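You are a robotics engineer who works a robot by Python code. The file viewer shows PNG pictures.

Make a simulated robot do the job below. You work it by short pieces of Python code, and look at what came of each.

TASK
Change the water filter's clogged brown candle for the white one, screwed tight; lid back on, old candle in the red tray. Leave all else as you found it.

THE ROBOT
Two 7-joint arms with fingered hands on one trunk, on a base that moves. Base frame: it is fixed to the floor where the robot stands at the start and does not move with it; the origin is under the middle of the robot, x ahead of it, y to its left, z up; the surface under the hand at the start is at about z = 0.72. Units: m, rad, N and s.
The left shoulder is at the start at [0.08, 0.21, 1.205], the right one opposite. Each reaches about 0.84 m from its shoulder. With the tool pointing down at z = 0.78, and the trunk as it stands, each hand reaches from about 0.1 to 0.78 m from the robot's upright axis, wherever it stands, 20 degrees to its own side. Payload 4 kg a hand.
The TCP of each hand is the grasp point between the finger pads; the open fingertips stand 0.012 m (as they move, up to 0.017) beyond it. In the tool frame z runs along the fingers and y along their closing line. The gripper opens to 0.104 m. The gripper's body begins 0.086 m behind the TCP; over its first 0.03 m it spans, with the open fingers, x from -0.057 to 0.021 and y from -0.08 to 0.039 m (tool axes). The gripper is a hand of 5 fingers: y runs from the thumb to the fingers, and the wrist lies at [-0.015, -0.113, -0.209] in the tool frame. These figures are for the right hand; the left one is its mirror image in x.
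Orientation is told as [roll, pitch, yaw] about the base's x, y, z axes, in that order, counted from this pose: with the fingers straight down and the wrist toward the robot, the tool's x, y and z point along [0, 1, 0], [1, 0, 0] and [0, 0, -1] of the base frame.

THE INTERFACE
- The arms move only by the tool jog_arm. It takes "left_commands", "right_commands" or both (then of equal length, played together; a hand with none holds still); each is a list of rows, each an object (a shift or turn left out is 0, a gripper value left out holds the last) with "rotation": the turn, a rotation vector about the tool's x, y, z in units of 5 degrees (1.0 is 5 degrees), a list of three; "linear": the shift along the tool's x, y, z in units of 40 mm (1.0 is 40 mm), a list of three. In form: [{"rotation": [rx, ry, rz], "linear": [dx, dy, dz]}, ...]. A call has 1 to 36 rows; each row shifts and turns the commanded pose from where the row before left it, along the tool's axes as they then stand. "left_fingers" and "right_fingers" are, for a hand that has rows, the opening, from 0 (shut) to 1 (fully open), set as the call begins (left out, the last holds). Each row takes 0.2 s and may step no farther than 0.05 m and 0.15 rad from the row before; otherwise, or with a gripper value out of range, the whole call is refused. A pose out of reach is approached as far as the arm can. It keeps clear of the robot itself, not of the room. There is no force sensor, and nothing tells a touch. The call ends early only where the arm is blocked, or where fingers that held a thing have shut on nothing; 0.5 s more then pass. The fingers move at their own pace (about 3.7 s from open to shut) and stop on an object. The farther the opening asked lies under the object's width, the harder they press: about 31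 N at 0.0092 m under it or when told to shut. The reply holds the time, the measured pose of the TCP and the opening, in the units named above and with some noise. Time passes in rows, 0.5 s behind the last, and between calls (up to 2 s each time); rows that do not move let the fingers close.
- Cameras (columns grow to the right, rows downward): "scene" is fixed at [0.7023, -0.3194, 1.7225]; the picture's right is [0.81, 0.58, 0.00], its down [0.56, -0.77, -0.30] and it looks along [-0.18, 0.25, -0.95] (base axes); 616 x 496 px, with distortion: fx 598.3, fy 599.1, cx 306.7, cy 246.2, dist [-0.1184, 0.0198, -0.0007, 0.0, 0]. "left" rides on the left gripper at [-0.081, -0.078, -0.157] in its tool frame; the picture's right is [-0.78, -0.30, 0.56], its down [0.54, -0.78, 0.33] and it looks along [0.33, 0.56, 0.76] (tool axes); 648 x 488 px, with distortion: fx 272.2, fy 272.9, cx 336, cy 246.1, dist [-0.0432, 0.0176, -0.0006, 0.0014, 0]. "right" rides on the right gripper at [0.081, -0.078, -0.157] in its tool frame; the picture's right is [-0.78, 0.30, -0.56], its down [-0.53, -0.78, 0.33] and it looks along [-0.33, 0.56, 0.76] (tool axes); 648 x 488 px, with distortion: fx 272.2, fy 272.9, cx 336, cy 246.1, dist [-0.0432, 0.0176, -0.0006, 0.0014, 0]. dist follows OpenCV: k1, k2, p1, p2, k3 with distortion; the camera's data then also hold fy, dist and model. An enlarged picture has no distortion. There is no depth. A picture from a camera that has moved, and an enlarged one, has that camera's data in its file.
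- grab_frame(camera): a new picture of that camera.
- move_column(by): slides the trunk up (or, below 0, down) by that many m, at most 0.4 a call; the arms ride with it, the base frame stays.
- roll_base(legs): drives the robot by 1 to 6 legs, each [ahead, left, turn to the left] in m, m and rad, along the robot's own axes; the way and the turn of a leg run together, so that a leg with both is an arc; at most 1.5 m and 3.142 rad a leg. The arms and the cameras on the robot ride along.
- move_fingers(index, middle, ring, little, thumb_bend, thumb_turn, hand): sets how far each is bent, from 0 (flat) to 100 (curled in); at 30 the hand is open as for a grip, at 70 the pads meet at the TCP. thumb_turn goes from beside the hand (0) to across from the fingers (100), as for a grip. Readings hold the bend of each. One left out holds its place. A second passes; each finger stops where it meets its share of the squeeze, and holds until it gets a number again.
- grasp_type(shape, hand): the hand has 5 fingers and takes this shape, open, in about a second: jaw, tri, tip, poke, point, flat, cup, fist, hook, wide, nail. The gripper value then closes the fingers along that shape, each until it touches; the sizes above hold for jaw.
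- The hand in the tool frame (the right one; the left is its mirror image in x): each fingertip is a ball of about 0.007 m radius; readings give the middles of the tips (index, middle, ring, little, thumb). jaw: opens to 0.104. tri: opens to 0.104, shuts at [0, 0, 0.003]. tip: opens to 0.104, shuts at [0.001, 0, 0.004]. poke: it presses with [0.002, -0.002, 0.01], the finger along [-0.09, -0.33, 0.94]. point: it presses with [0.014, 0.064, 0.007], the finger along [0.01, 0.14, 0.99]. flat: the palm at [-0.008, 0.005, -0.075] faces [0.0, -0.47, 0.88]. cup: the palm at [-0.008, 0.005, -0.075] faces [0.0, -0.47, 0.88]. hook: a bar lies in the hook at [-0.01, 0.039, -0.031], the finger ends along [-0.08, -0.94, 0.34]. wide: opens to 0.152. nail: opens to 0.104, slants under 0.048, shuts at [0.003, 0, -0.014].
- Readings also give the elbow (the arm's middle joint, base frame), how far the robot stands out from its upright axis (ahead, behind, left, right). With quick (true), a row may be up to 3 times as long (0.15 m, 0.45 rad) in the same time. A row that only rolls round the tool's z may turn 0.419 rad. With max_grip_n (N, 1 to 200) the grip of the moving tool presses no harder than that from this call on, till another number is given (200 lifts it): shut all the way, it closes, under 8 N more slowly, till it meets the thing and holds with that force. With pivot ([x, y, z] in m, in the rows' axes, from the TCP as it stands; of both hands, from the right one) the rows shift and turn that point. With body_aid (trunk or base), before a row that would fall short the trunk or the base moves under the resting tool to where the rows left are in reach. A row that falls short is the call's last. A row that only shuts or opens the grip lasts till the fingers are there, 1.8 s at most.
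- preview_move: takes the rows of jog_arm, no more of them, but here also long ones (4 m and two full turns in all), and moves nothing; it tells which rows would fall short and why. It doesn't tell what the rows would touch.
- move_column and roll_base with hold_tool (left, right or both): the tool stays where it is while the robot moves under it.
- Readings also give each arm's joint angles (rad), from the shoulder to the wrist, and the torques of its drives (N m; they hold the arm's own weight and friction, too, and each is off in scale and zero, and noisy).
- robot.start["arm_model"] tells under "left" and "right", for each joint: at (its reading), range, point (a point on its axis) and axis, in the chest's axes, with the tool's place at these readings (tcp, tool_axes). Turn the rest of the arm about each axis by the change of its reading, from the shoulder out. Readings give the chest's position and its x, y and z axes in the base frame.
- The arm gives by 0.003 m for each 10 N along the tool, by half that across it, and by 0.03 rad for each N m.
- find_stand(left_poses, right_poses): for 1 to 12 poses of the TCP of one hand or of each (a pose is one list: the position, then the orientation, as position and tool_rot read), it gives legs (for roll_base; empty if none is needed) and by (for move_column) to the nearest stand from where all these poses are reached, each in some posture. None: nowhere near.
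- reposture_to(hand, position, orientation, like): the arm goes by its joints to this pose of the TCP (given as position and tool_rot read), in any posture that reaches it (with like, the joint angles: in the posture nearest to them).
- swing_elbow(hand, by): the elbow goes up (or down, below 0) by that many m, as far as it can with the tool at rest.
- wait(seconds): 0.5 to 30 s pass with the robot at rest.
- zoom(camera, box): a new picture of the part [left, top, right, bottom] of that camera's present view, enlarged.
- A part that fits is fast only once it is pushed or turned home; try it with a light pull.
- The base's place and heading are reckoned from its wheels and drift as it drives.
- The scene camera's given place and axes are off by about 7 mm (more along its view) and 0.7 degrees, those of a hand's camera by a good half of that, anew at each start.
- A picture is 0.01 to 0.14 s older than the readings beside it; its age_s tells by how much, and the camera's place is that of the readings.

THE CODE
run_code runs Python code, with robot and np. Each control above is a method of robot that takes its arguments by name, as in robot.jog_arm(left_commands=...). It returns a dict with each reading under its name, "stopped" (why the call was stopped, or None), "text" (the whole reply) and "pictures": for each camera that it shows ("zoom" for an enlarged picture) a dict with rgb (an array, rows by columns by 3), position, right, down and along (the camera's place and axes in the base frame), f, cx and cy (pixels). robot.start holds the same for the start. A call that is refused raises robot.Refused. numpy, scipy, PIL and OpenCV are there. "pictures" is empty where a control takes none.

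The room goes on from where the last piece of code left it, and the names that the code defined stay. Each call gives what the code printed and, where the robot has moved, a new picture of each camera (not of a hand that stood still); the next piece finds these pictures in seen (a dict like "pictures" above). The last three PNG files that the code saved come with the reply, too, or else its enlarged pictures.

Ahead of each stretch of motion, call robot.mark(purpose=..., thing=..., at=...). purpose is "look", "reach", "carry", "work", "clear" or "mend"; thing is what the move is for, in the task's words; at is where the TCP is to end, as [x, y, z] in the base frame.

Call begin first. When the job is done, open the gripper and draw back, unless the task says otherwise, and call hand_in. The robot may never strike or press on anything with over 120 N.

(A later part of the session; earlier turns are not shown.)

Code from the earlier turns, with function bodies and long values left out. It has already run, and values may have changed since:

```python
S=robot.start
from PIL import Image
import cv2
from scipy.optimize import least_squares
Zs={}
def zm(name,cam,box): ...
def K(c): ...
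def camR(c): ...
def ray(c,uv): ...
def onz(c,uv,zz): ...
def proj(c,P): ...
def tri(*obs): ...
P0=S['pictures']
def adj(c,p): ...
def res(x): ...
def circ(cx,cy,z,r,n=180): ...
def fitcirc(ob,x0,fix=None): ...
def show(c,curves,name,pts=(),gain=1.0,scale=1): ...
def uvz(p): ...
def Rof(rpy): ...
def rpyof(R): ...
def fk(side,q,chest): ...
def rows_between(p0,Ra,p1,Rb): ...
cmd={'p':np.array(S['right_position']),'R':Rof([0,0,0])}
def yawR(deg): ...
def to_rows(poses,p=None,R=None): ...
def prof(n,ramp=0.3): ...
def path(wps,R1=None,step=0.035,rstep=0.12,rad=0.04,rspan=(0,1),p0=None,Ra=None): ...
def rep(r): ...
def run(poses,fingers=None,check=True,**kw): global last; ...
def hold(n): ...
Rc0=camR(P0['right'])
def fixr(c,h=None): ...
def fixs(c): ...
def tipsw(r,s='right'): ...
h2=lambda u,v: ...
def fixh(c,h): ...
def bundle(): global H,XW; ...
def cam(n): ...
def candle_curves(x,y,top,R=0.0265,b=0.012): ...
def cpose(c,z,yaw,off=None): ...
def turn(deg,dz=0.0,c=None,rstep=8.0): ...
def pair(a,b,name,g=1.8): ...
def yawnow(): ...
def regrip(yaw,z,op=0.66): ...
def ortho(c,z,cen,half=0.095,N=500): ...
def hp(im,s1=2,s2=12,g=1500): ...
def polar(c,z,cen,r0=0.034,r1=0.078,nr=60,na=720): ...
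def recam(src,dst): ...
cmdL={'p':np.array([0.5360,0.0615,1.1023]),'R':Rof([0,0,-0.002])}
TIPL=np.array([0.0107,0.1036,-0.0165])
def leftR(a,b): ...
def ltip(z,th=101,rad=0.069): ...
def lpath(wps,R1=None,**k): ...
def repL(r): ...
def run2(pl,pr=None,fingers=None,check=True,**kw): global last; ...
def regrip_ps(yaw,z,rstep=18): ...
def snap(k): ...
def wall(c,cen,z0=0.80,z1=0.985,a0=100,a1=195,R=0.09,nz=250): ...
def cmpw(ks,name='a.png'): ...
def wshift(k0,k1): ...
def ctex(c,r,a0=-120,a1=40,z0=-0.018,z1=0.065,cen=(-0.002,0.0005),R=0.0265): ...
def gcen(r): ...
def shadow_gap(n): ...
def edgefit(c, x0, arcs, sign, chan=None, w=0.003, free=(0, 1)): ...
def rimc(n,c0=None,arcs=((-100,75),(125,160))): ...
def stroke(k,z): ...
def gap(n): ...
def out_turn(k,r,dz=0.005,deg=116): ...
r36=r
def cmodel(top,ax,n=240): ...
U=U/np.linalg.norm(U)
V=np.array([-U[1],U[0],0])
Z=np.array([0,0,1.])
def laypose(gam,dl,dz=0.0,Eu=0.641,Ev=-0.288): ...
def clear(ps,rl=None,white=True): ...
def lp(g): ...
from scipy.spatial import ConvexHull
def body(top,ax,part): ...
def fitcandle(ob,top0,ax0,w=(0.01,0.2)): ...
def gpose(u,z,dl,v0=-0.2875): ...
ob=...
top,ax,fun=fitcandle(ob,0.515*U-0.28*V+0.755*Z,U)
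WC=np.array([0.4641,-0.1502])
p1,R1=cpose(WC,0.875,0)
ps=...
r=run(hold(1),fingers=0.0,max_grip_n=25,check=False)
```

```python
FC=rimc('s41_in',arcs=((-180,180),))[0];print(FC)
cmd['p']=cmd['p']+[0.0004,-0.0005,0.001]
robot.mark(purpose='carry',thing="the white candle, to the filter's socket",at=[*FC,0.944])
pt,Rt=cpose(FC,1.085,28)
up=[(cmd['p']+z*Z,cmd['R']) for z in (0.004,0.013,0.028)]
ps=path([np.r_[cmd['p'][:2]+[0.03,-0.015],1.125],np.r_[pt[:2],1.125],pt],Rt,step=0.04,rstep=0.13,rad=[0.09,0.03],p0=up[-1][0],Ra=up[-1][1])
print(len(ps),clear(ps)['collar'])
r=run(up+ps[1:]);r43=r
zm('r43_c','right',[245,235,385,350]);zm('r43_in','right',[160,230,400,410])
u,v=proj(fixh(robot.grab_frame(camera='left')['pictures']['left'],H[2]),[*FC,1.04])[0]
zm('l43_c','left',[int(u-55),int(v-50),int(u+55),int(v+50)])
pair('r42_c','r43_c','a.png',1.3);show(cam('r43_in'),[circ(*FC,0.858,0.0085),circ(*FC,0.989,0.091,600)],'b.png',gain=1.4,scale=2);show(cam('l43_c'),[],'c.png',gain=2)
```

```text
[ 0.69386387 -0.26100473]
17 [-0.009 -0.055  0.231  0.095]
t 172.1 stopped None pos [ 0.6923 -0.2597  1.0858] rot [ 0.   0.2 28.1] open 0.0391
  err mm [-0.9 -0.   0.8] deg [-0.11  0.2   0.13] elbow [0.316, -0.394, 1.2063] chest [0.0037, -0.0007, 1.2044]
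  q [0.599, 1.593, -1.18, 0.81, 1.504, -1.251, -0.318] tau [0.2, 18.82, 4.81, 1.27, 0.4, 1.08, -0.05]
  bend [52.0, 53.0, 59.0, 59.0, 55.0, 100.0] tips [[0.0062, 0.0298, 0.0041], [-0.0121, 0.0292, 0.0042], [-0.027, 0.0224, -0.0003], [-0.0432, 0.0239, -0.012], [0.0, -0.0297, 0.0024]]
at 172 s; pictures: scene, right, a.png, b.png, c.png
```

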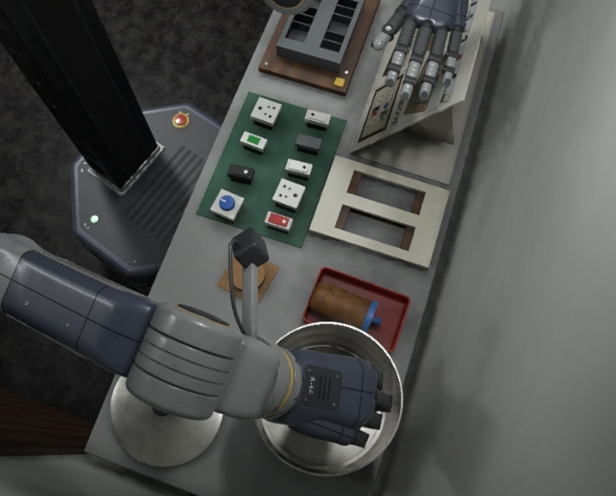

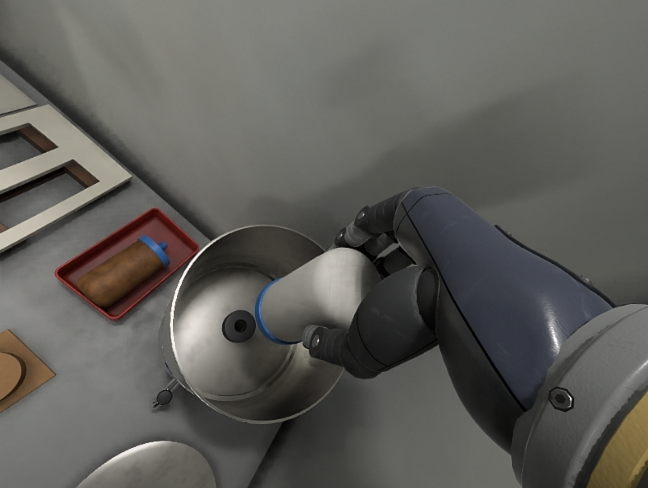

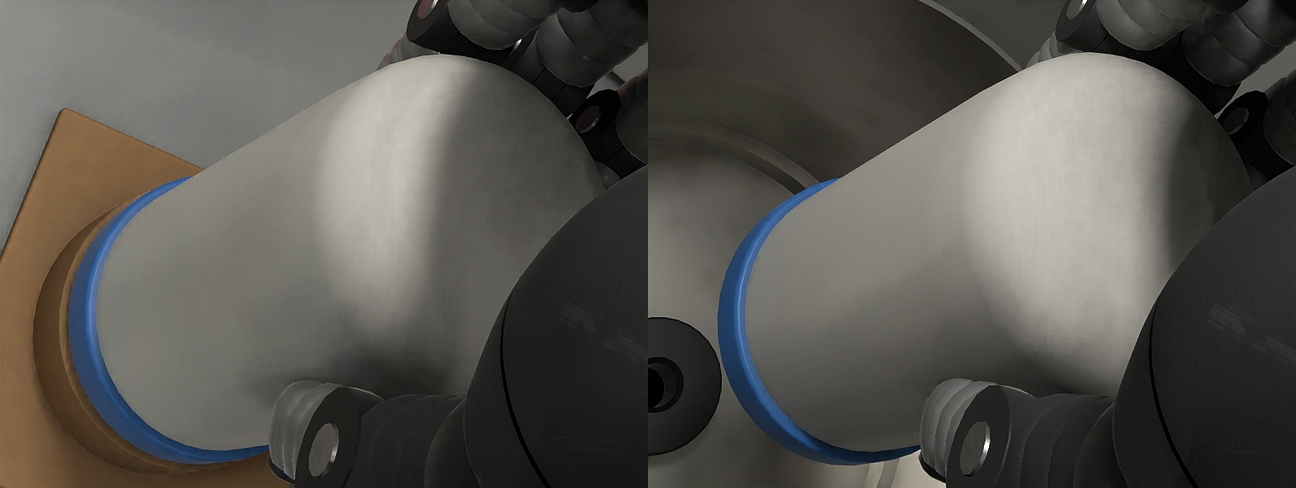

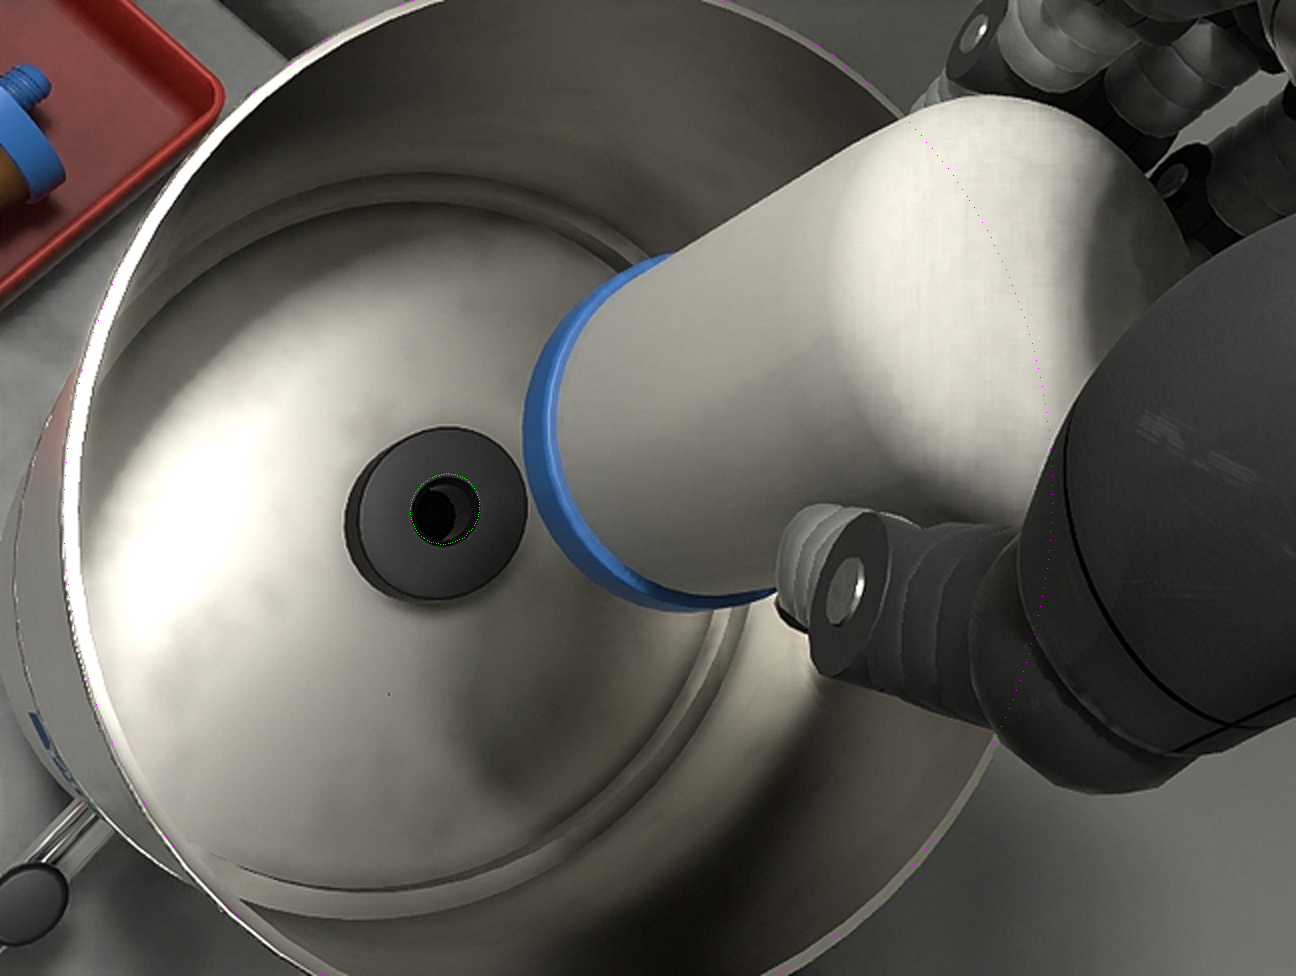

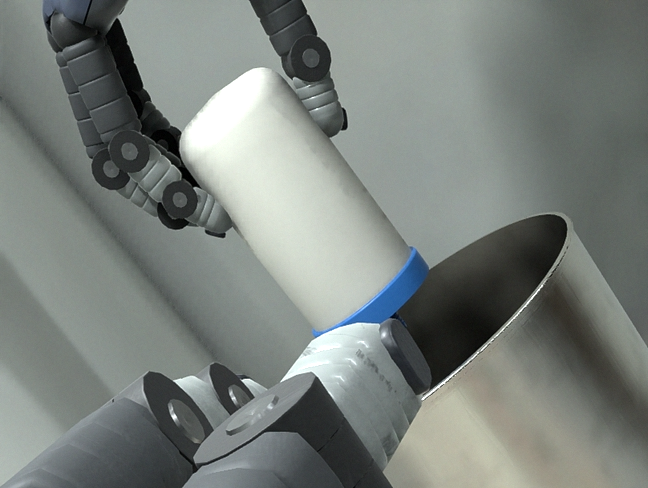

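```python
def collar_tool(n,r):
    # centre of the blue collar's outline, in the tool frame, at a given depth
    c=cam(n);g=c['rgb'].astype(np.float32);m=(g[...,2]-g[...,0])/(g.sum(2)+10)>0.12
    m[:, 260:]=False;m[:150]=False
    pts=[]
    for y in range(200,440,8):
        xs=np.where(m[y])[0]
        if len(xs): pts.append((xs.min()-.5,y))
    for x in range(150,240,8):
        ys=np.where(m[:,x])[0]
        if len(ys) and ys.max()>400: pts.append((x,ys.max()+.5))
    for x in range(130,175,8):
        ys=np.where(m[:,x])[0]
        if len(ys): pts.append((x,ys.min()-.5))
    return pts
def inhand(n,r,bp):
    Rm=Rof(r['right_tool_rot']);c=cam(n);pm=Zs[n]['position']-camR(Zs[n])@(Rc0.T@(P0['right']['position']-np.array(S['right_position'])))
    Rm=camR(Zs[n])@Rc0.T@Rof(S['right_tool_rot'])
    top,ax,fun=fitcandle([(c,'c',collar_tool(n,r)),(c,'b',bp)],pm+Rm@[-0.001,0,-0.03],Rm[:,2],w=(0.01,0.1))
    print(n,'top',np.round(Rm.T@(top-pm),4),'ax',np.round(Rm.T@ax,4),'stub',np.round(Rm.T@(top+0.123*ax-pm),4),'res',np.abs(fun).mean().round(2));return Rm.T@(top+0.123*ax-pm)
sw=inhand('r43_c',r43,[(250,140),(320,98),(445,53),(530,82),(585,150),(600,190),(200,451),(255,447)])
sb=inhand('r36_c',r36,[(250,134),(320,96),(440,55),(530,86),(585,155),(598,190),(200,444),(255,441)])
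tipnow=cmdL['p']+cmdL['R']@TIPL
pl=lpath([ltip(1.075,100.5,0.068)+0.15*V,ltip(1.015,100.5,0.068),ltip(0.979,100.5,0.067)],step=0.04,rad=[0.06,0.015])
pt,Rt=cpose(FC,0.965,53,off=np.r_[sw[:2],0])
pr=path([pt],Rt,step=0.018)
r=run2(pl,pr);r44=r
snap(44);zm('r44_c','right',[245,235,385,350])
c_=rimc('s44_in')[0];print('rim',c_,'stub',np.array(r['right_position'])+Rof(r['right_tool_rot'])@sw)
pair('r31_in','r44_in','a.png',1.5);show(cam('r44_in'),[circ(*c_,0.858,0.0085),circ(*c_,0.989,0.091,600)],'b.png',gain=1.4,scale=2)
```

```text
r43_c top [ 0.0043 -0.0036 -0.0339] ax [-0.0568  0.048   0.9972] stub [-0.0027  0.0023  0.0887] res 0.57
r36_c top [ 0.0047 -0.0051 -0.0349] ax [-0.0353  0.0616  0.9975] stub [0.0003 0.0024 0.0878] res 0.54
t 175.1 stopped None pos [ 0.6887 -0.2599  0.9651] rot [ 0.4 -0.1 53.2] open 0.0391
  err mm [-1.7  1.3  0.1] deg [0.29 0.29 0.23] elbow [0.3308, -0.3666, 1.1485] chest [0.0037, -0.0015, 1.2048]
  q [0.496, 1.408, -1.127, 0.511, 1.649, -1.279, -1.026] tau [-0.06, 20.2, 3.76, 2.65, 1.11, 0.48, -0.11]
  bend [52.0, 53.0, 59.0, 59.0, 55.0, 100.0] tips [[0.0062, 0.0298, 0.0041], [-0.0121, 0.0292, 0.0042], [-0.027, 0.0224, -0.0003], [-0.0432, 0.0239, -0.012], [0.0, -0.0297, 0.0024]]
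L err mm [-0.6  0.5  5.1] deg [-0.8  -0.87  0.26] elbow [0.3137, 0.1468, 1.0257] q [-0.264, 1.002, 0.049, 0.63, 0.983, -1.152, -1.204] tau [-0.2, 12.5, -0.59, 3.44, -0.26, -0.07, -0.05] bend [0.0, 0.0, 0.0, 0.0, 32.0, 0.0]
  tips r,ang,z [(0.0792, 118.0, 0.9941), (0.0675, 100.0, 0.9913), (0.0813, 86.2, 0.9943), (0.1146, 80.3, 0.9905), (0.1311, 126.9, 0.9961)]
rim [ 0.69416021 -0.26098111] stub [ 0.69176367 -0.25925821  0.87637004]
at 175 s; pictures: scene, right, left, a.png, b.png
```

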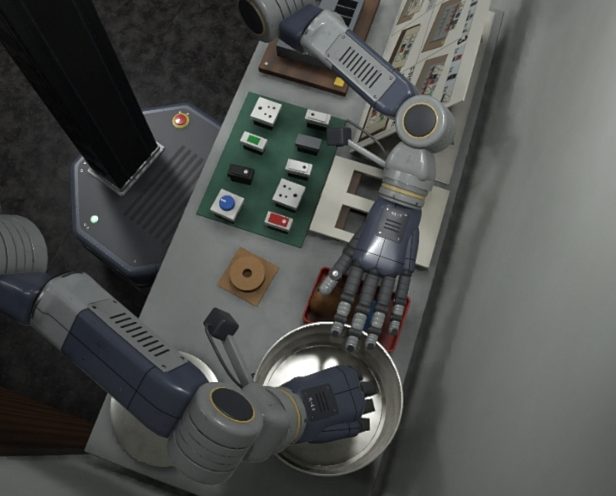

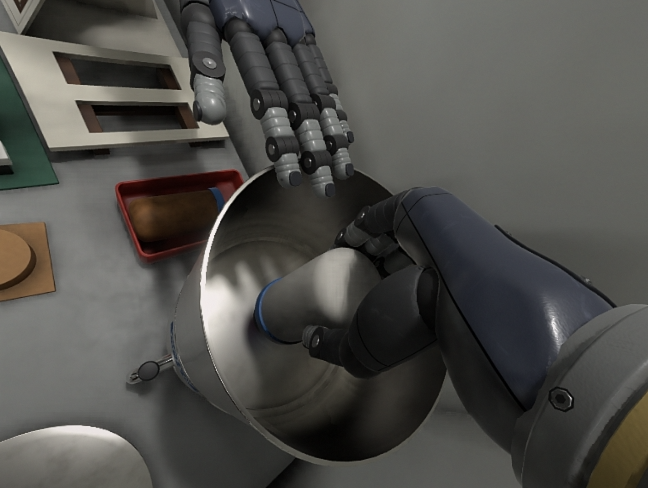

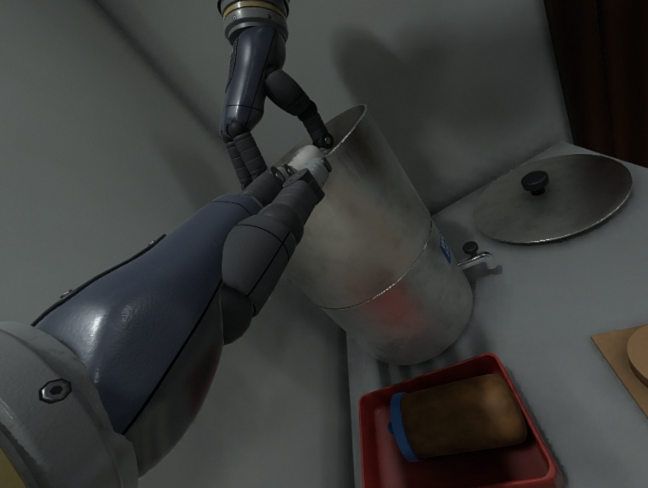

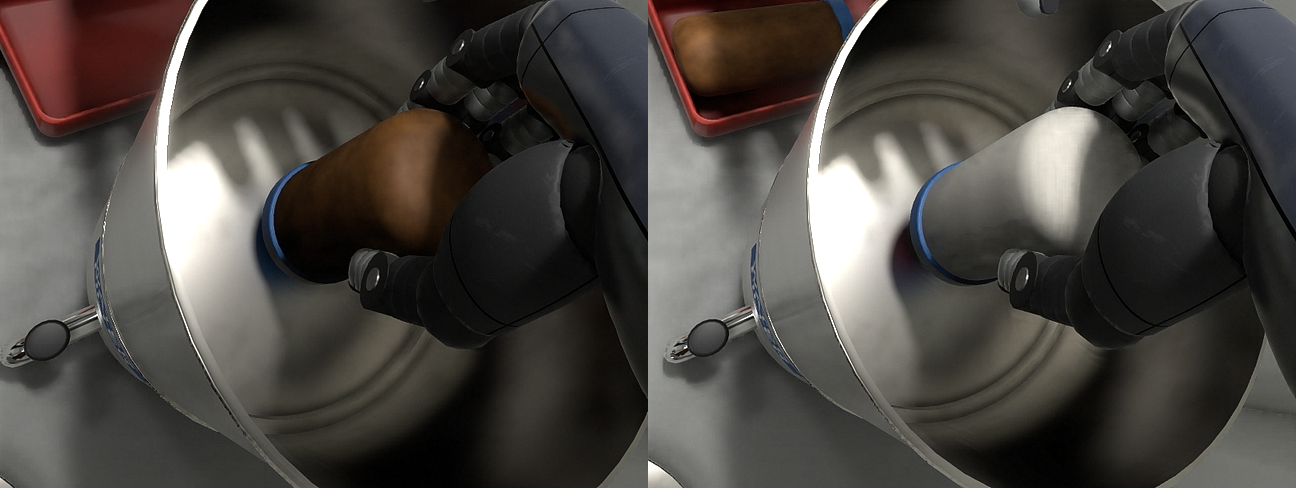

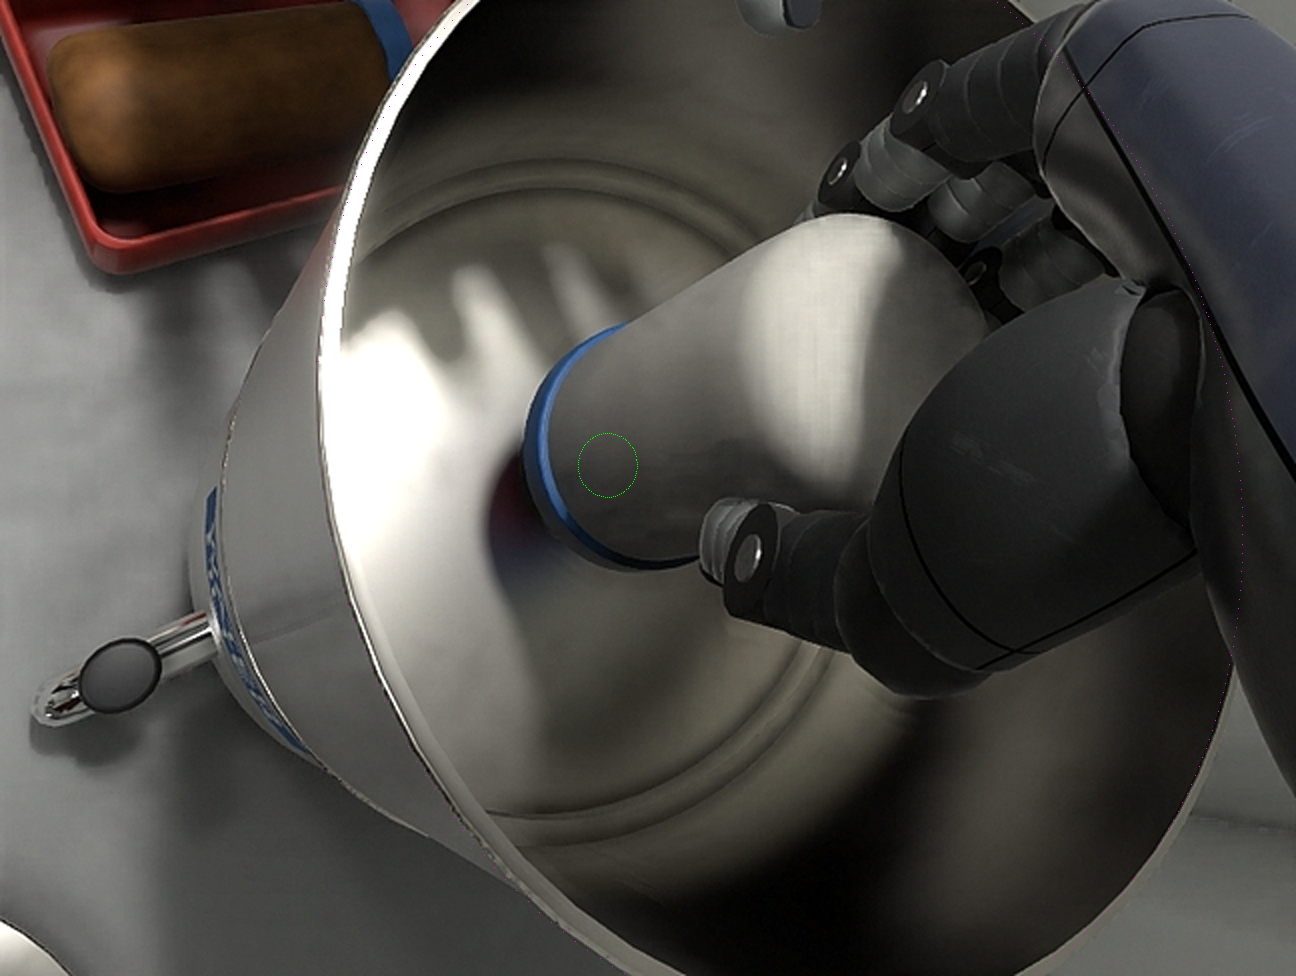

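```python
def ringfit(n,c0):
    c=cam(n);g=np.log(c['rgb'].astype(np.float32).mean(2)+8);x=np.array([c0[0],c0[1],0.0841]);w=0.004
    for it in range(3):
        an=np.radians(np.r_[np.arange(55,125,1.5),np.arange(250,300,1.5)]);rr=x[2]+np.linspace(-w,w,81)
        P=np.c_[(x[0]+np.outer(np.cos(an),rr)).ravel(),(x[1]+np.outer(np.sin(an),rr)).ravel(),np.full(len(an)*81,0.847)]
        uv=proj(c,P).astype(np.float32).reshape(len(an),81,2);v=cv2.GaussianBlur(cv2.remap(g,uv[...,0],uv[...,1],cv2.INTER_CUBIC),(0,0),2)
        re=rr[np.argmin(v,1)];Q=np.c_[x[0]+re*np.cos(an),x[1]+re*np.sin(an)]
        s=least_squares(lambda p:np.hypot(*(Q-p[:2]).T)-p[2],x,loss='soft_l1',f_scale=0.0002);x=s.x;w=0.002
    return x
def colfit(n,ztool):
    c=cam(n);zc=Zs[n]['position'][2]-0.1565-ztool;pts=collar_tool(n,None)
    def f(x):
        eq=ConvexHull(proj(c,np.vstack([circ(x[0],x[1],zc,0.0285),circ(x[0],x[1],zc-0.009,0.0285)]))).equations
        return (np.array(pts)@eq[:,:2].T+eq[:,2]).max(1)
    s=least_squares(f,FC,loss='soft_l1',x_scale=0.001);return s.x,np.median(np.abs(s.fun))
for k in (23,29,31,32,33,44):
    c0=rimc(f's{k}_in',(0.6985,-0.27) if k==23 else None)[0];f_=ringfit(f'r{k}_in',c0);cc,e=colfit(f'r{k}_c',0.0705 if k==44 else 0.0695)
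    print(k,'ring-scene',np.round((f_[:2]-c0)*1000,1),round(f_[2],4),'collar-ring',np.round((cc-f_[:2])*1000,1),'collar-scene',np.round((cc-c0)*1000,1),round(e,2))
```

```text
23 ring-scene [-0.9  0.4] 0.0827 collar-ring [-1.3 -0.3] collar-scene [-2.3  0.1] 7.08
29 ring-scene [-0.8  1.5] 0.0829 collar-ring [-2.7 -1. ] collar-scene [-3.5  0.5] 7.36
31 ring-scene [-0.7  0.2] 0.0831 collar-ring [-2.7 -0.8] collar-scene [-3.4 -0.6] 7.15
32 ring-scene [-0.2 -2.5] 0.0835 collar-ring [-3.2 -0.2] collar-scene [-3.3 -2.7] 7.49
33 ring-scene [-1.7 -0.5] 0.0829 collar-ring [-2.7 -0.7] collar-scene [-4.3 -1.2] 7.89
44 ring-scene [-0.2  0.6] 0.0834 collar-ring [-3.   1.8] collar-scene [-3.2  2.4] 2.02
at 175 s; pictures: none, as the robot has not moved
```

```python
def colfit(n,ztool,c0):
    c=cam(n);zc=Zs[n]['position'][2]-0.1565-ztool;g=c['rgb'].astype(np.float32);b=(g[...,2]-g[...,0])/(g.sum(2)+10)
    x=np.array([c0[0],c0[1]]);w=0.006
    for it in range(4):
        an=np.radians(np.arange(115,215,1.5));rr=0.0265+np.linspace(-w,w,81)
        P=np.c_[(x[0]+np.outer(np.cos(an),rr)).ravel(),(x[1]+np.outer(np.sin(an),rr)).ravel(),np.full(len(an)*81,zc)]
        uv=proj(c,P).astype(np.float32).reshape(len(an),81,2);v=cv2.GaussianBlur(cv2.remap(b,uv[...,0],uv[...,1],cv2.INTER_CUBIC),(0,0),1.5)
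        re=rr[np.argmax(np.gradient(v,axis=1),1)];Q=np.c_[x[0]+re*np.cos(an),x[1]+re*np.sin(an)]
        s=least_squares(lambda p:np.hypot(*(Q-p[:2]).T)-0.0265,x,loss='soft_l1',f_scale=0.0002);x=s.x;w=0.002
    return x,np.median(np.abs(s.fun))*1000
D={}
for k in (23,29,31,32,33,44):
    c0=rimc(f's{k}_in',(0.6985,-0.27) if k==23 else None)[0];f_=ringfit(f'r{k}_in',c0);cc,e=colfit(f'r{k}_c',0.0708 if k==44 else 0.0698,c0)
    D[k]=cc-f_[:2];print(k,'collar-ring',np.round(D[k]*1000,1),'collar-scene',np.round((cc-c0)*1000,1),round(e,2),Zs[f'r{k}_in']['position'],Zs[f'r{k}_c']['position'])
```

```text
23 collar-ring [-1.2 -4.4] collar-scene [-2.1 -3.9] 1.05 [ 0.5841 -0.2761  1.094 ] [ 0.5841 -0.2761  1.094 ]
29 collar-ring [-2.4 -4.4] collar-scene [-3.2 -2.9] 1.12 [ 0.5818 -0.279   1.0985] [ 0.5818 -0.279   1.0985]
31 collar-ring [1.6 0.8] collar-scene [0.9 1. ] 0.06 [ 0.5813 -0.2772  1.0987] [ 0.5813 -0.2772  1.0987]
32 collar-ring [1.2 1.3] collar-scene [ 1.  -1.2] 0.1 [ 0.5809 -0.2778  1.1008] [ 0.5809 -0.2778  1.1008]
33 collar-ring [-2.1 -3.7] collar-scene [-3.8 -4.2] 0.99 [ 0.5808 -0.2764  1.0994] [ 0.5808 -0.2764  1.0994]
44 collar-ring [-3.7  2.5] collar-scene [-3.9  3.2] 0.45 [ 0.5772 -0.2733  1.1232] [ 0.5772 -0.2733  1.1232]
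at 175 s; pictures: none, as the robot has not moved
```

```python
def colfit(n,ztool,c0):
    c=cam(n);zc=Zs[n]['position'][2]-0.1565-ztool;g=cv2.GaussianBlur(c['rgb'].astype(np.float32),(0,0),0.8);b=(g[...,2]-g[...,0])
    pts=[]
    for y in range(186,385,3):
        row=b[y,40:230];i=int(np.argmax(row));th=0.5*(row[i]+np.median(row[-15:]) ) if y>200 else 0.4*row[i]
        th=max(th,0.3*row[i]);j=np.where(row>th)[0].max();pts.append((40+j+0.5,y))
    Q=np.array([onz(c,p,zc)[:2] for p in pts])
    s=least_squares(lambda p:np.hypot(*(Q-p[:2]).T)-0.026,c0,loss='soft_l1',f_scale=0.0002)
    im=show(c,[circ(*s.x,zc,0.026,500)],'t.png',gain=1.6)
    return s.x,np.median(np.abs(s.fun))*1000,im[150:,20:300]
ims=[]
for k in (23,29,31,32,33,44):
    c0=rimc(f's{k}_in',(0.6985,-0.27) if k==23 else None)[0];f_=ringfit(f'r{k}_in',c0);cc,e,im=colfit(f'r{k}_c',0.0703 if k==44 else 0.0698,c0);ims.append(im)
    D[k]=cc-f_[:2];print(k,'collar-ring',np.round(D[k]*1000,1),'collar-scene',np.round((cc-c0)*1000,1),round(e,2))
import os;os.remove('t.png')
Image.fromarray(np.vstack([np.hstack(ims[:3]),np.hstack(ims[3:])])).save('a.png')
```

```text
23 collar-ring [1.6 1.1] collar-scene [0.6 1.5] 0.11
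29 collar-ring [0.8 0.9] collar-scene [-0.   2.3] 0.12
31 collar-ring [0.9 1.2] collar-scene [0.2 1.4] 0.13
32 collar-ring [0.4 1.6] collar-scene [ 0.2 -0.9] 0.13
33 collar-ring [1.2 1.6] collar-scene [-0.5  1.1] 0.11
44 collar-ring [-3.8  1.8] collar-scene [-4.   2.4] 0.11
at 175 s; pictures: a.png
```

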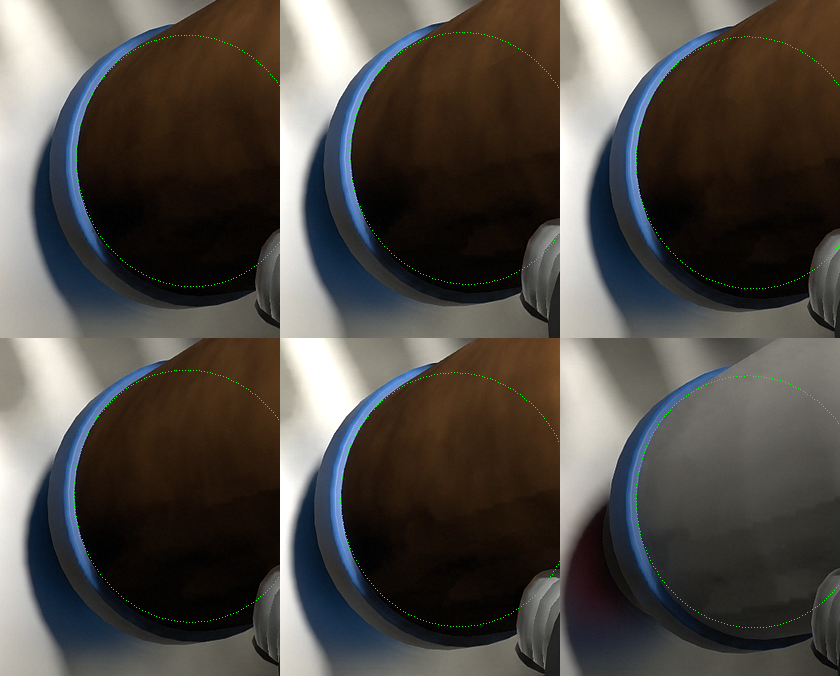

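```python
p=cmd['p']+[0.0043,-0.0008,0]
ps=[(np.r_[cmd['p'][:2]+[0.003,-0.0006],0.9625],cmd['R'])]+[(np.r_[p[:2],z],cmd['R']) for z in (0.959,0.956,0.953,0.950,0.947,0.9445,0.9425)]
r=run(ps,check=False);repL(r);r45=r
snap(45);zm('r45_c','right',[245,235,385,350]);zm('r45_col','right',[240,270,320,350])
c0=rimc('s45_in')[0];f_=ringfit('r45_in',c0);cc,e,im=colfit('r45_c',0.0713,c0);os.remove('t.png');print('rim',c0,'collar-ring',np.round((cc-f_[:2])*1000,1),gap('r45_col'))
pair('r33_col','r45_col','a.png',1.8);pair('r44_c','r45_c','b.png',1.4)
```

```text
t 177.2 stopped None pos [ 0.6937 -0.2604  0.9433] rot [ 0.4 -0.2 53.2] open 0.0386
  err mm [-1.   1.6  0.8] deg [0.38 0.22 0.17] elbow [0.3348, -0.3568, 1.1414] chest [0.0042, -0.0007, 1.2057]
  q [0.459, 1.384, -1.112, 0.429, 1.646, -1.253, -1.093] tau [1.43, 20.09, 3.17, 2.56, 0.63, 0.75, -0.22]
  bend [52.0, 53.0, 59.0, 59.0, 55.0, 100.0] tips [[0.0062, 0.0298, 0.0041], [-0.0104, 0.0287, 0.004], [-0.027, 0.0224, -0.0003], [-0.0432, 0.0239, -0.012], [0.0, -0.0297, 0.0024]]
L err mm [0.9 0.7 8.8] deg [-1.12 -1.36  0.04] elbow [0.3139, 0.1472, 1.0277] q [-0.264, 1.005, 0.052, 0.63, 0.988, -1.15, -1.211] tau [1.41, 9.63, -1.27, 1.38, -1.44, -0.5, 0.13] bend [1.0, 0.0, 0.0, 0.0, 32.0, 0.0]
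  tips r,ang,z [(0.0807, 117.5, 0.9935), (0.0677, 101.0, 0.9938), (0.0821, 85.5, 0.9929), (0.115, 79.9, 0.995), (0.1312, 126.5, 0.9998)]
rim [ 0.69435899 -0.26040318] collar-ring [2.2 1.6] [ 57.48 397.71 191.37 -81.73]
at 177 s; pictures: scene, right, left, a.png, b.png
```

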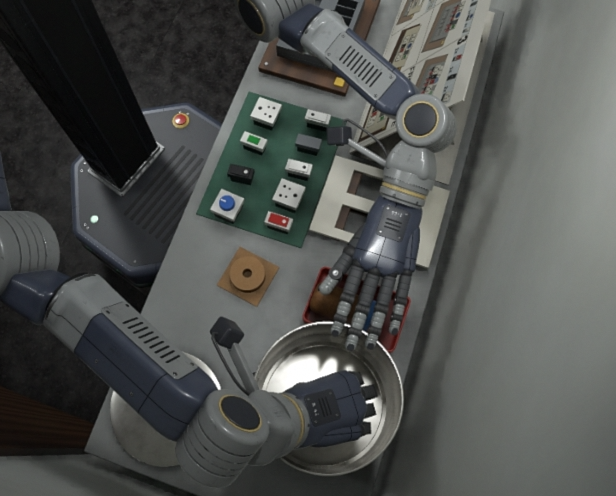

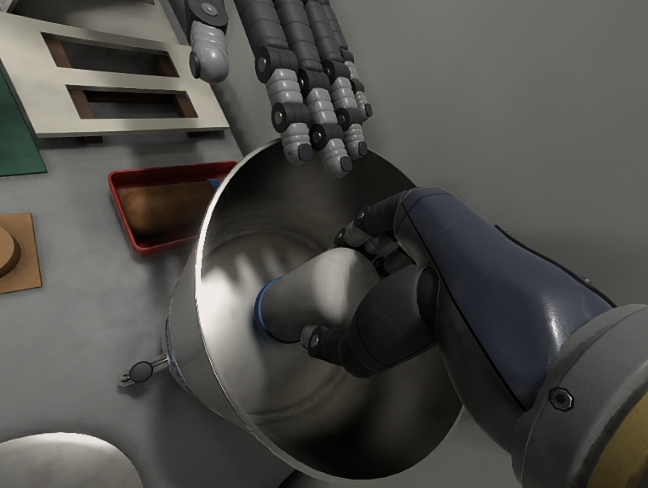

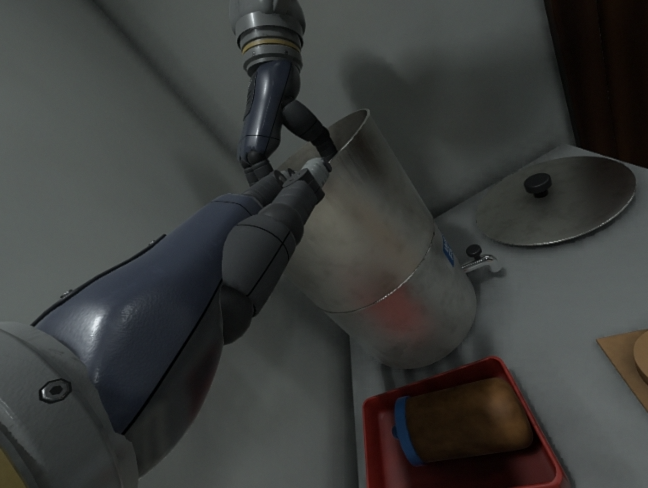

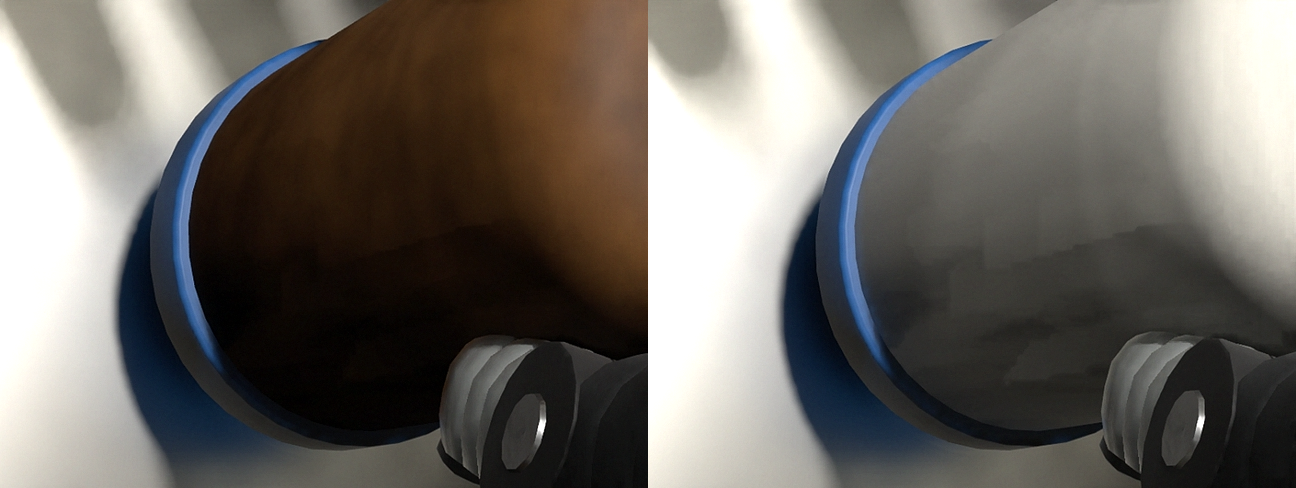

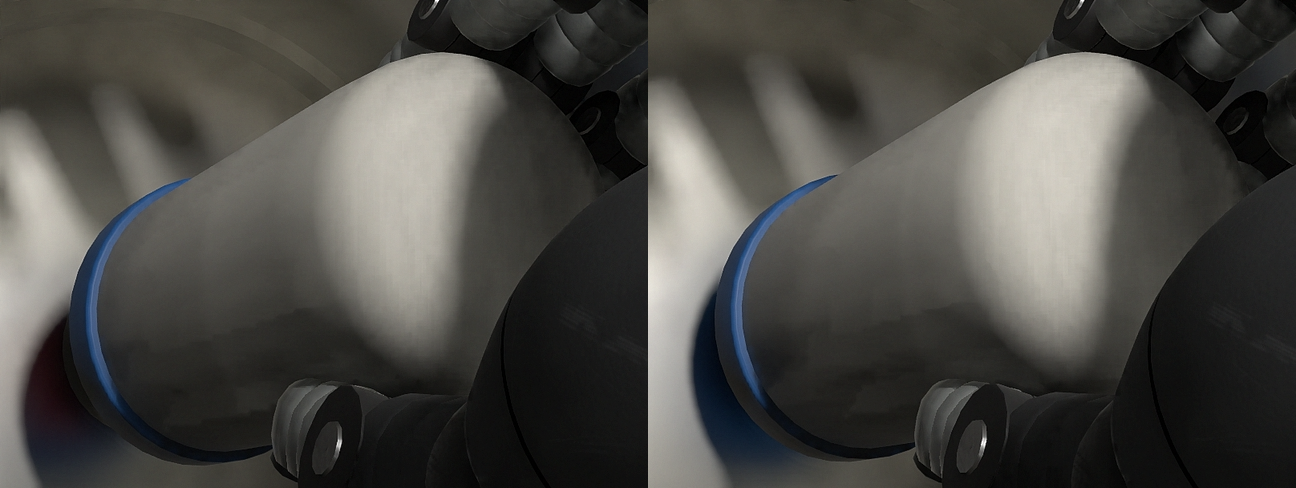

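```python
def gap(n):
    g=Zs[n]['rgb'].astype(np.float32);L=cv2.GaussianBlur(g.mean(2),(0,0),1.2);Bl=cv2.GaussianBlur(g[...,2]-g[...,0],(0,0),1.2)
    def sub(d):
        i=int(np.argmax(d[1:-1]))+1;return i+0.5*(d[i-1]-d[i+1])/(d[i-1]-2*d[i]+d[i+1])
    ys=np.arange(235,365);xs=np.array([90+sub(-np.gradient(L[y,90:175])) for y in ys])
    yc=np.arange(140,330);xc=np.array([170+sub(-np.gradient(Bl[y,170:270])) for y in yc])
    def apex(x,y):
        p=np.polyfit(y,x,2)
        for _ in range(4):
            e=np.abs(np.polyval(p,y)-x);k=e<max(1.0,np.percentile(e,80));p=np.polyfit(y[k],x[k],2)
        y0=-p[1]/2/p[0];return np.polyval(p,y0),y0
    a,b=apex(xs,ys),apex(xc,yc);return np.round([b[0]-a[0],a[1]-b[1],b[0],b[1]],2)
for k,d in ((18,0),(28,537),(29,645),(31,753),(32,861),(33,969),(45,None)): print(k,d,gap(f'r{k}_col'))
FC=np.array([0.6942,-0.2607]);cmd['p']=cmd['p']+[-0.001,0.0008,0]
robot.mark(purpose='work',thing='screw the white candle in while holding the chamber',at=[*FC,0.938])
def in_turn(r,deg=108,dz=-0.0005,rstep=14):
    c=gcen(r);c=0.5*(c+FC);print('axis',c)
    r=run(turn(-deg,dz=dz,c=c,rstep=rstep));repL(r);return r
def back(k,z):
    r=run([(np.r_[p[:2],z],R) for p,R in regrip_ps(53,z)],fingers=0.66)
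    snap(k);zm(f'r{k}_c','right',[245,235,385,350]);zm(f'r{k}_col','right',[240,270,320,350])
    print('SHIFT',wshift(45,k),rimc(f's{k}_in'),'GAP',gap(f'r{k}_col'));return r
c=(cmd['p']+cmd['R']@[-0.001,0.0003,0])[:2];print(c)
p0=cmd['p'].copy();ps=[(p0-0.0025*Z,cmd['R'])]+[(p-0.0025*Z,R) for p,R in turn(-108,dz=-0.0005,c=c,rstep=11)]
r=run(ps);repL(r)
zm('r46g_c','right',[245,235,385,350])
r=back(46,0.9415)
pair('r45_col','r46_col','a.png',1.8);pair('r46g_c','r46_c','b.png',1.4)
```

```text
18 0 [ 61.24  62.43 201.73 241.57]
28 537 [ 67.53  72.21 194.79 233.62]
29 645 [ 67.89  73.86 201.89 228.59]
31 753 [ 69.6   75.22 209.94 236.36]
32 861 [ 69.66  77.51 207.38 228.51]
33 969 [ 70.85  78.83 188.13 235.53]
45 None [ 72.27  81.24 206.18 234.7 ]
[ 0.69463424 -0.26155192]
t 180.3 stopped None pos [ 0.6948 -0.2607  0.9406] rot [  0.1  -0.3 -54.7] open 0.0386
  err mm [-0.5  0.   1.1] deg [-0.25 -0.24  0.34] elbow [0.3523, -0.3258, 1.1586] chest [0.0029, 0.0001, 1.2047]
  q [0.333, 1.415, -1.457, 0.798, 0.733, -1.45, 1.463] tau [1.77, 18.28, 2.78, -0.57, -1.63, 0.06, -0.08]
  bend [53.0, 54.0, 59.0, 59.0, 55.0, 100.0] tips [[0.006, 0.0291, 0.0043], [-0.011, 0.0273, 0.0038], [-0.027, 0.0224, -0.0003], [-0.0432, 0.0239, -0.012], [-0.0002, -0.0306, 0.0037]]
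L err mm [0.9 1.3 6.7] deg [-0.9  -1.29 -0.08] elbow [0.3138, 0.1469, 1.0293] q [-0.264, 1.005, 0.051, 0.625, 0.984, -1.15, -1.215] tau [1.33, 11.2, -0.93, 2.95, -0.81, -0.29, 0.21] bend [0.0, 0.0, 0.0, 0.0, 32.0, 0.0]
  tips r,ang,z [(0.0809, 118.0, 0.9941), (0.0673, 100.6, 0.997), (0.0825, 86.2, 0.993), (0.1149, 80.1, 0.9927), (0.1315, 126.6, 0.9976)]
t 182.7 stopped None pos [ 0.6936 -0.2615  0.9446] rot [ 0.1 -0.3 53.2] open 0.0679
  err mm [ 0.6 -1.7  3.1] deg [ 0.34 -0.11  0.17] elbow [0.3336, -0.3539, 1.1366] chest [0.003, -0.0019, 1.2034]
  q [0.463, 1.381, -1.105, 0.442, 1.639, -1.251, -1.089] tau [0.38, 17.95, 2.5, 3.14, 0.73, 0.5, -0.1]
  bend [43.0, 44.0, 44.0, 44.0, 45.0, 99.0] tips [[0.0058, 0.042, 0.004], [-0.0104, 0.0409, 0.0042], [-0.0268, 0.042, -0.0003], [-0.0418, 0.044, -0.0133], [-0.0004, -0.0425, 0.003]]
SHIFT [(0.6, 0.94), (0.8, 0.92)] (array([ 0.69464773, -0.25985594]), np.float64(0.00013)) GAP [ 71.89  79.76 205.57 230.57]
at 183 s; pictures: scene, right, left, a.png, b.png
```

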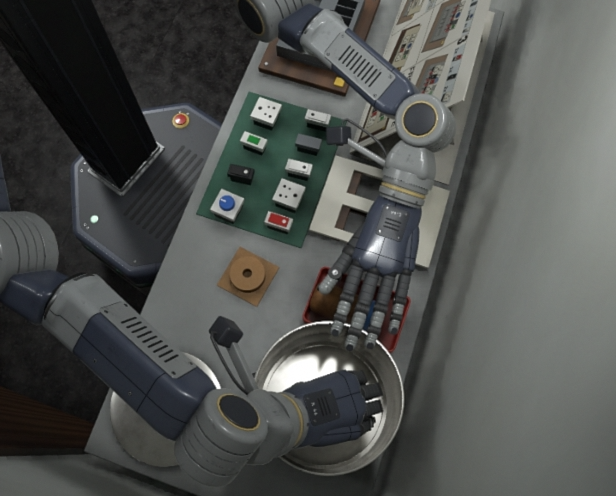

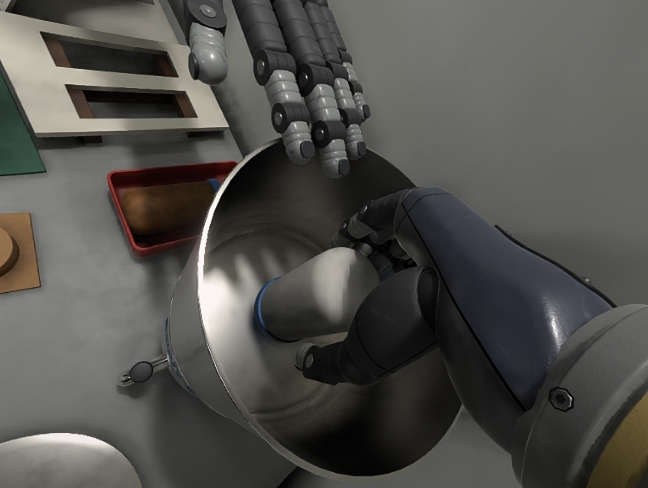

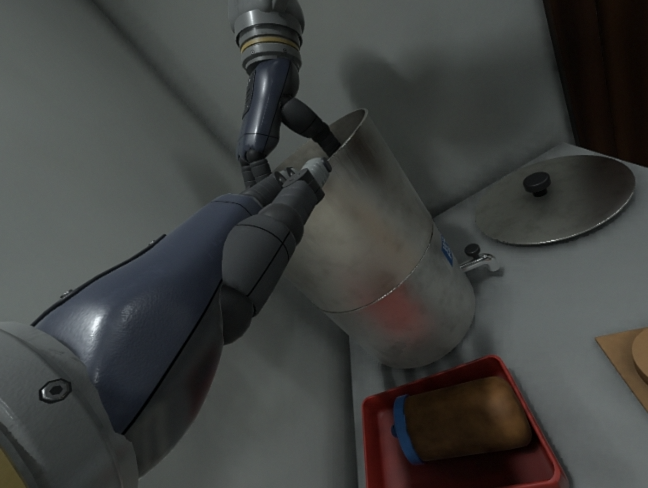

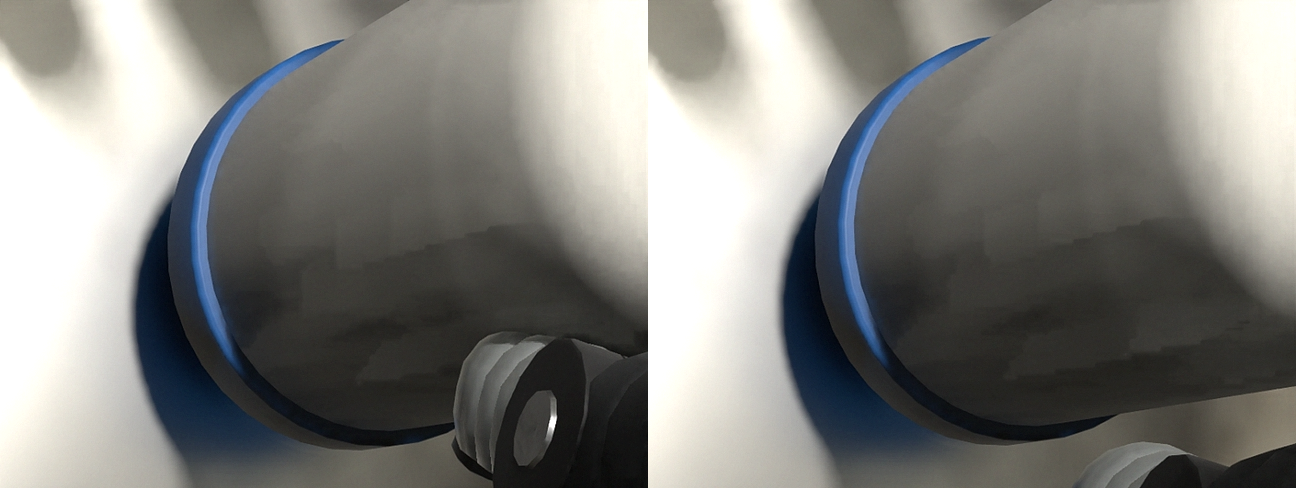

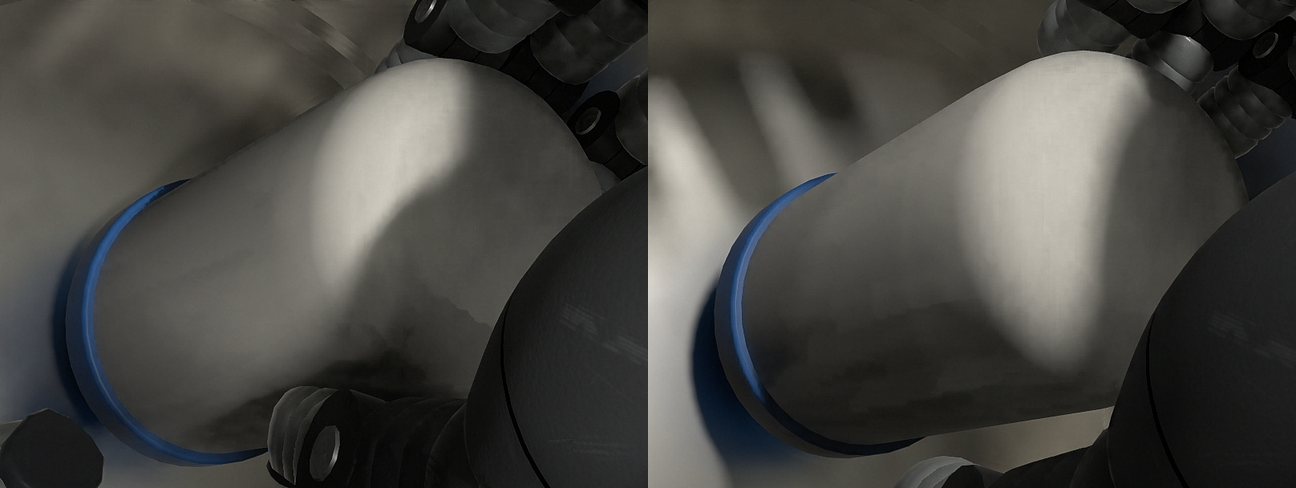

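```python
import io,contextlib
FC=np.array([0.6945,-0.2602])
def cycle(k,z):
    buf=io.StringIO()
    with contextlib.redirect_stdout(buf):
        r=run(hold(1),fingers=0.0,check=False)
        rt=in_turn(r)
        if rt['stopped']: print(buf.getvalue());raise RuntimeError(rt['stopped'])
        r=back(k,z)
    g=gap(f'r{k}_col');w=wshift(45,k);c=rimc(f's{k}_in')[0]
    print(k,'gap',g[:2],'shift',w,'rim',np.round(c,4),'end thumb',rt['right_fingertips'][4],'tau',rt['right_joint torques'],'z',r['right_position'][2],'elbow',rt['right_elbow'],r['stopped'])
    return g,w,c,r
gp=79.76
for k in range(47,51):
    g,w,c,r=cycle(k,0.939)
    if r['stopped'] or abs(w[0][0])>4 or np.linalg.norm(c-FC)>0.003 or g[1]>gp-0.5: print('check');break
    gp=g[1]
pair('r46_col',f'r{k}_col','a.png',1.8)
```

```text
47 gap [72.65 78.06] shift [(-1.4, 0.89), (-1.8, 0.7)] rim [ 0.696  -0.2587] end thumb [-0.0003, -0.0292, 0.0029] tau [1.32, 17.9, 2.77, -0.6, -1.6, 0.21, 0.02] z 0.9407 elbow [0.3552, -0.3224, 1.1625] None
48 gap [72.23 75.81] shift [(-1.0, 0.86), (-1.2, 0.71)] rim [ 0.6969 -0.2582] end thumb [0.0002, -0.0284, 0.0033] tau [1.88, 18.13, 2.5, -0.26, -1.49, 0.21, 0.01] z 0.9393 elbow [0.3601, -0.3234, 1.167] None
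check
at 197 s; pictures: scene, right, a.png
```

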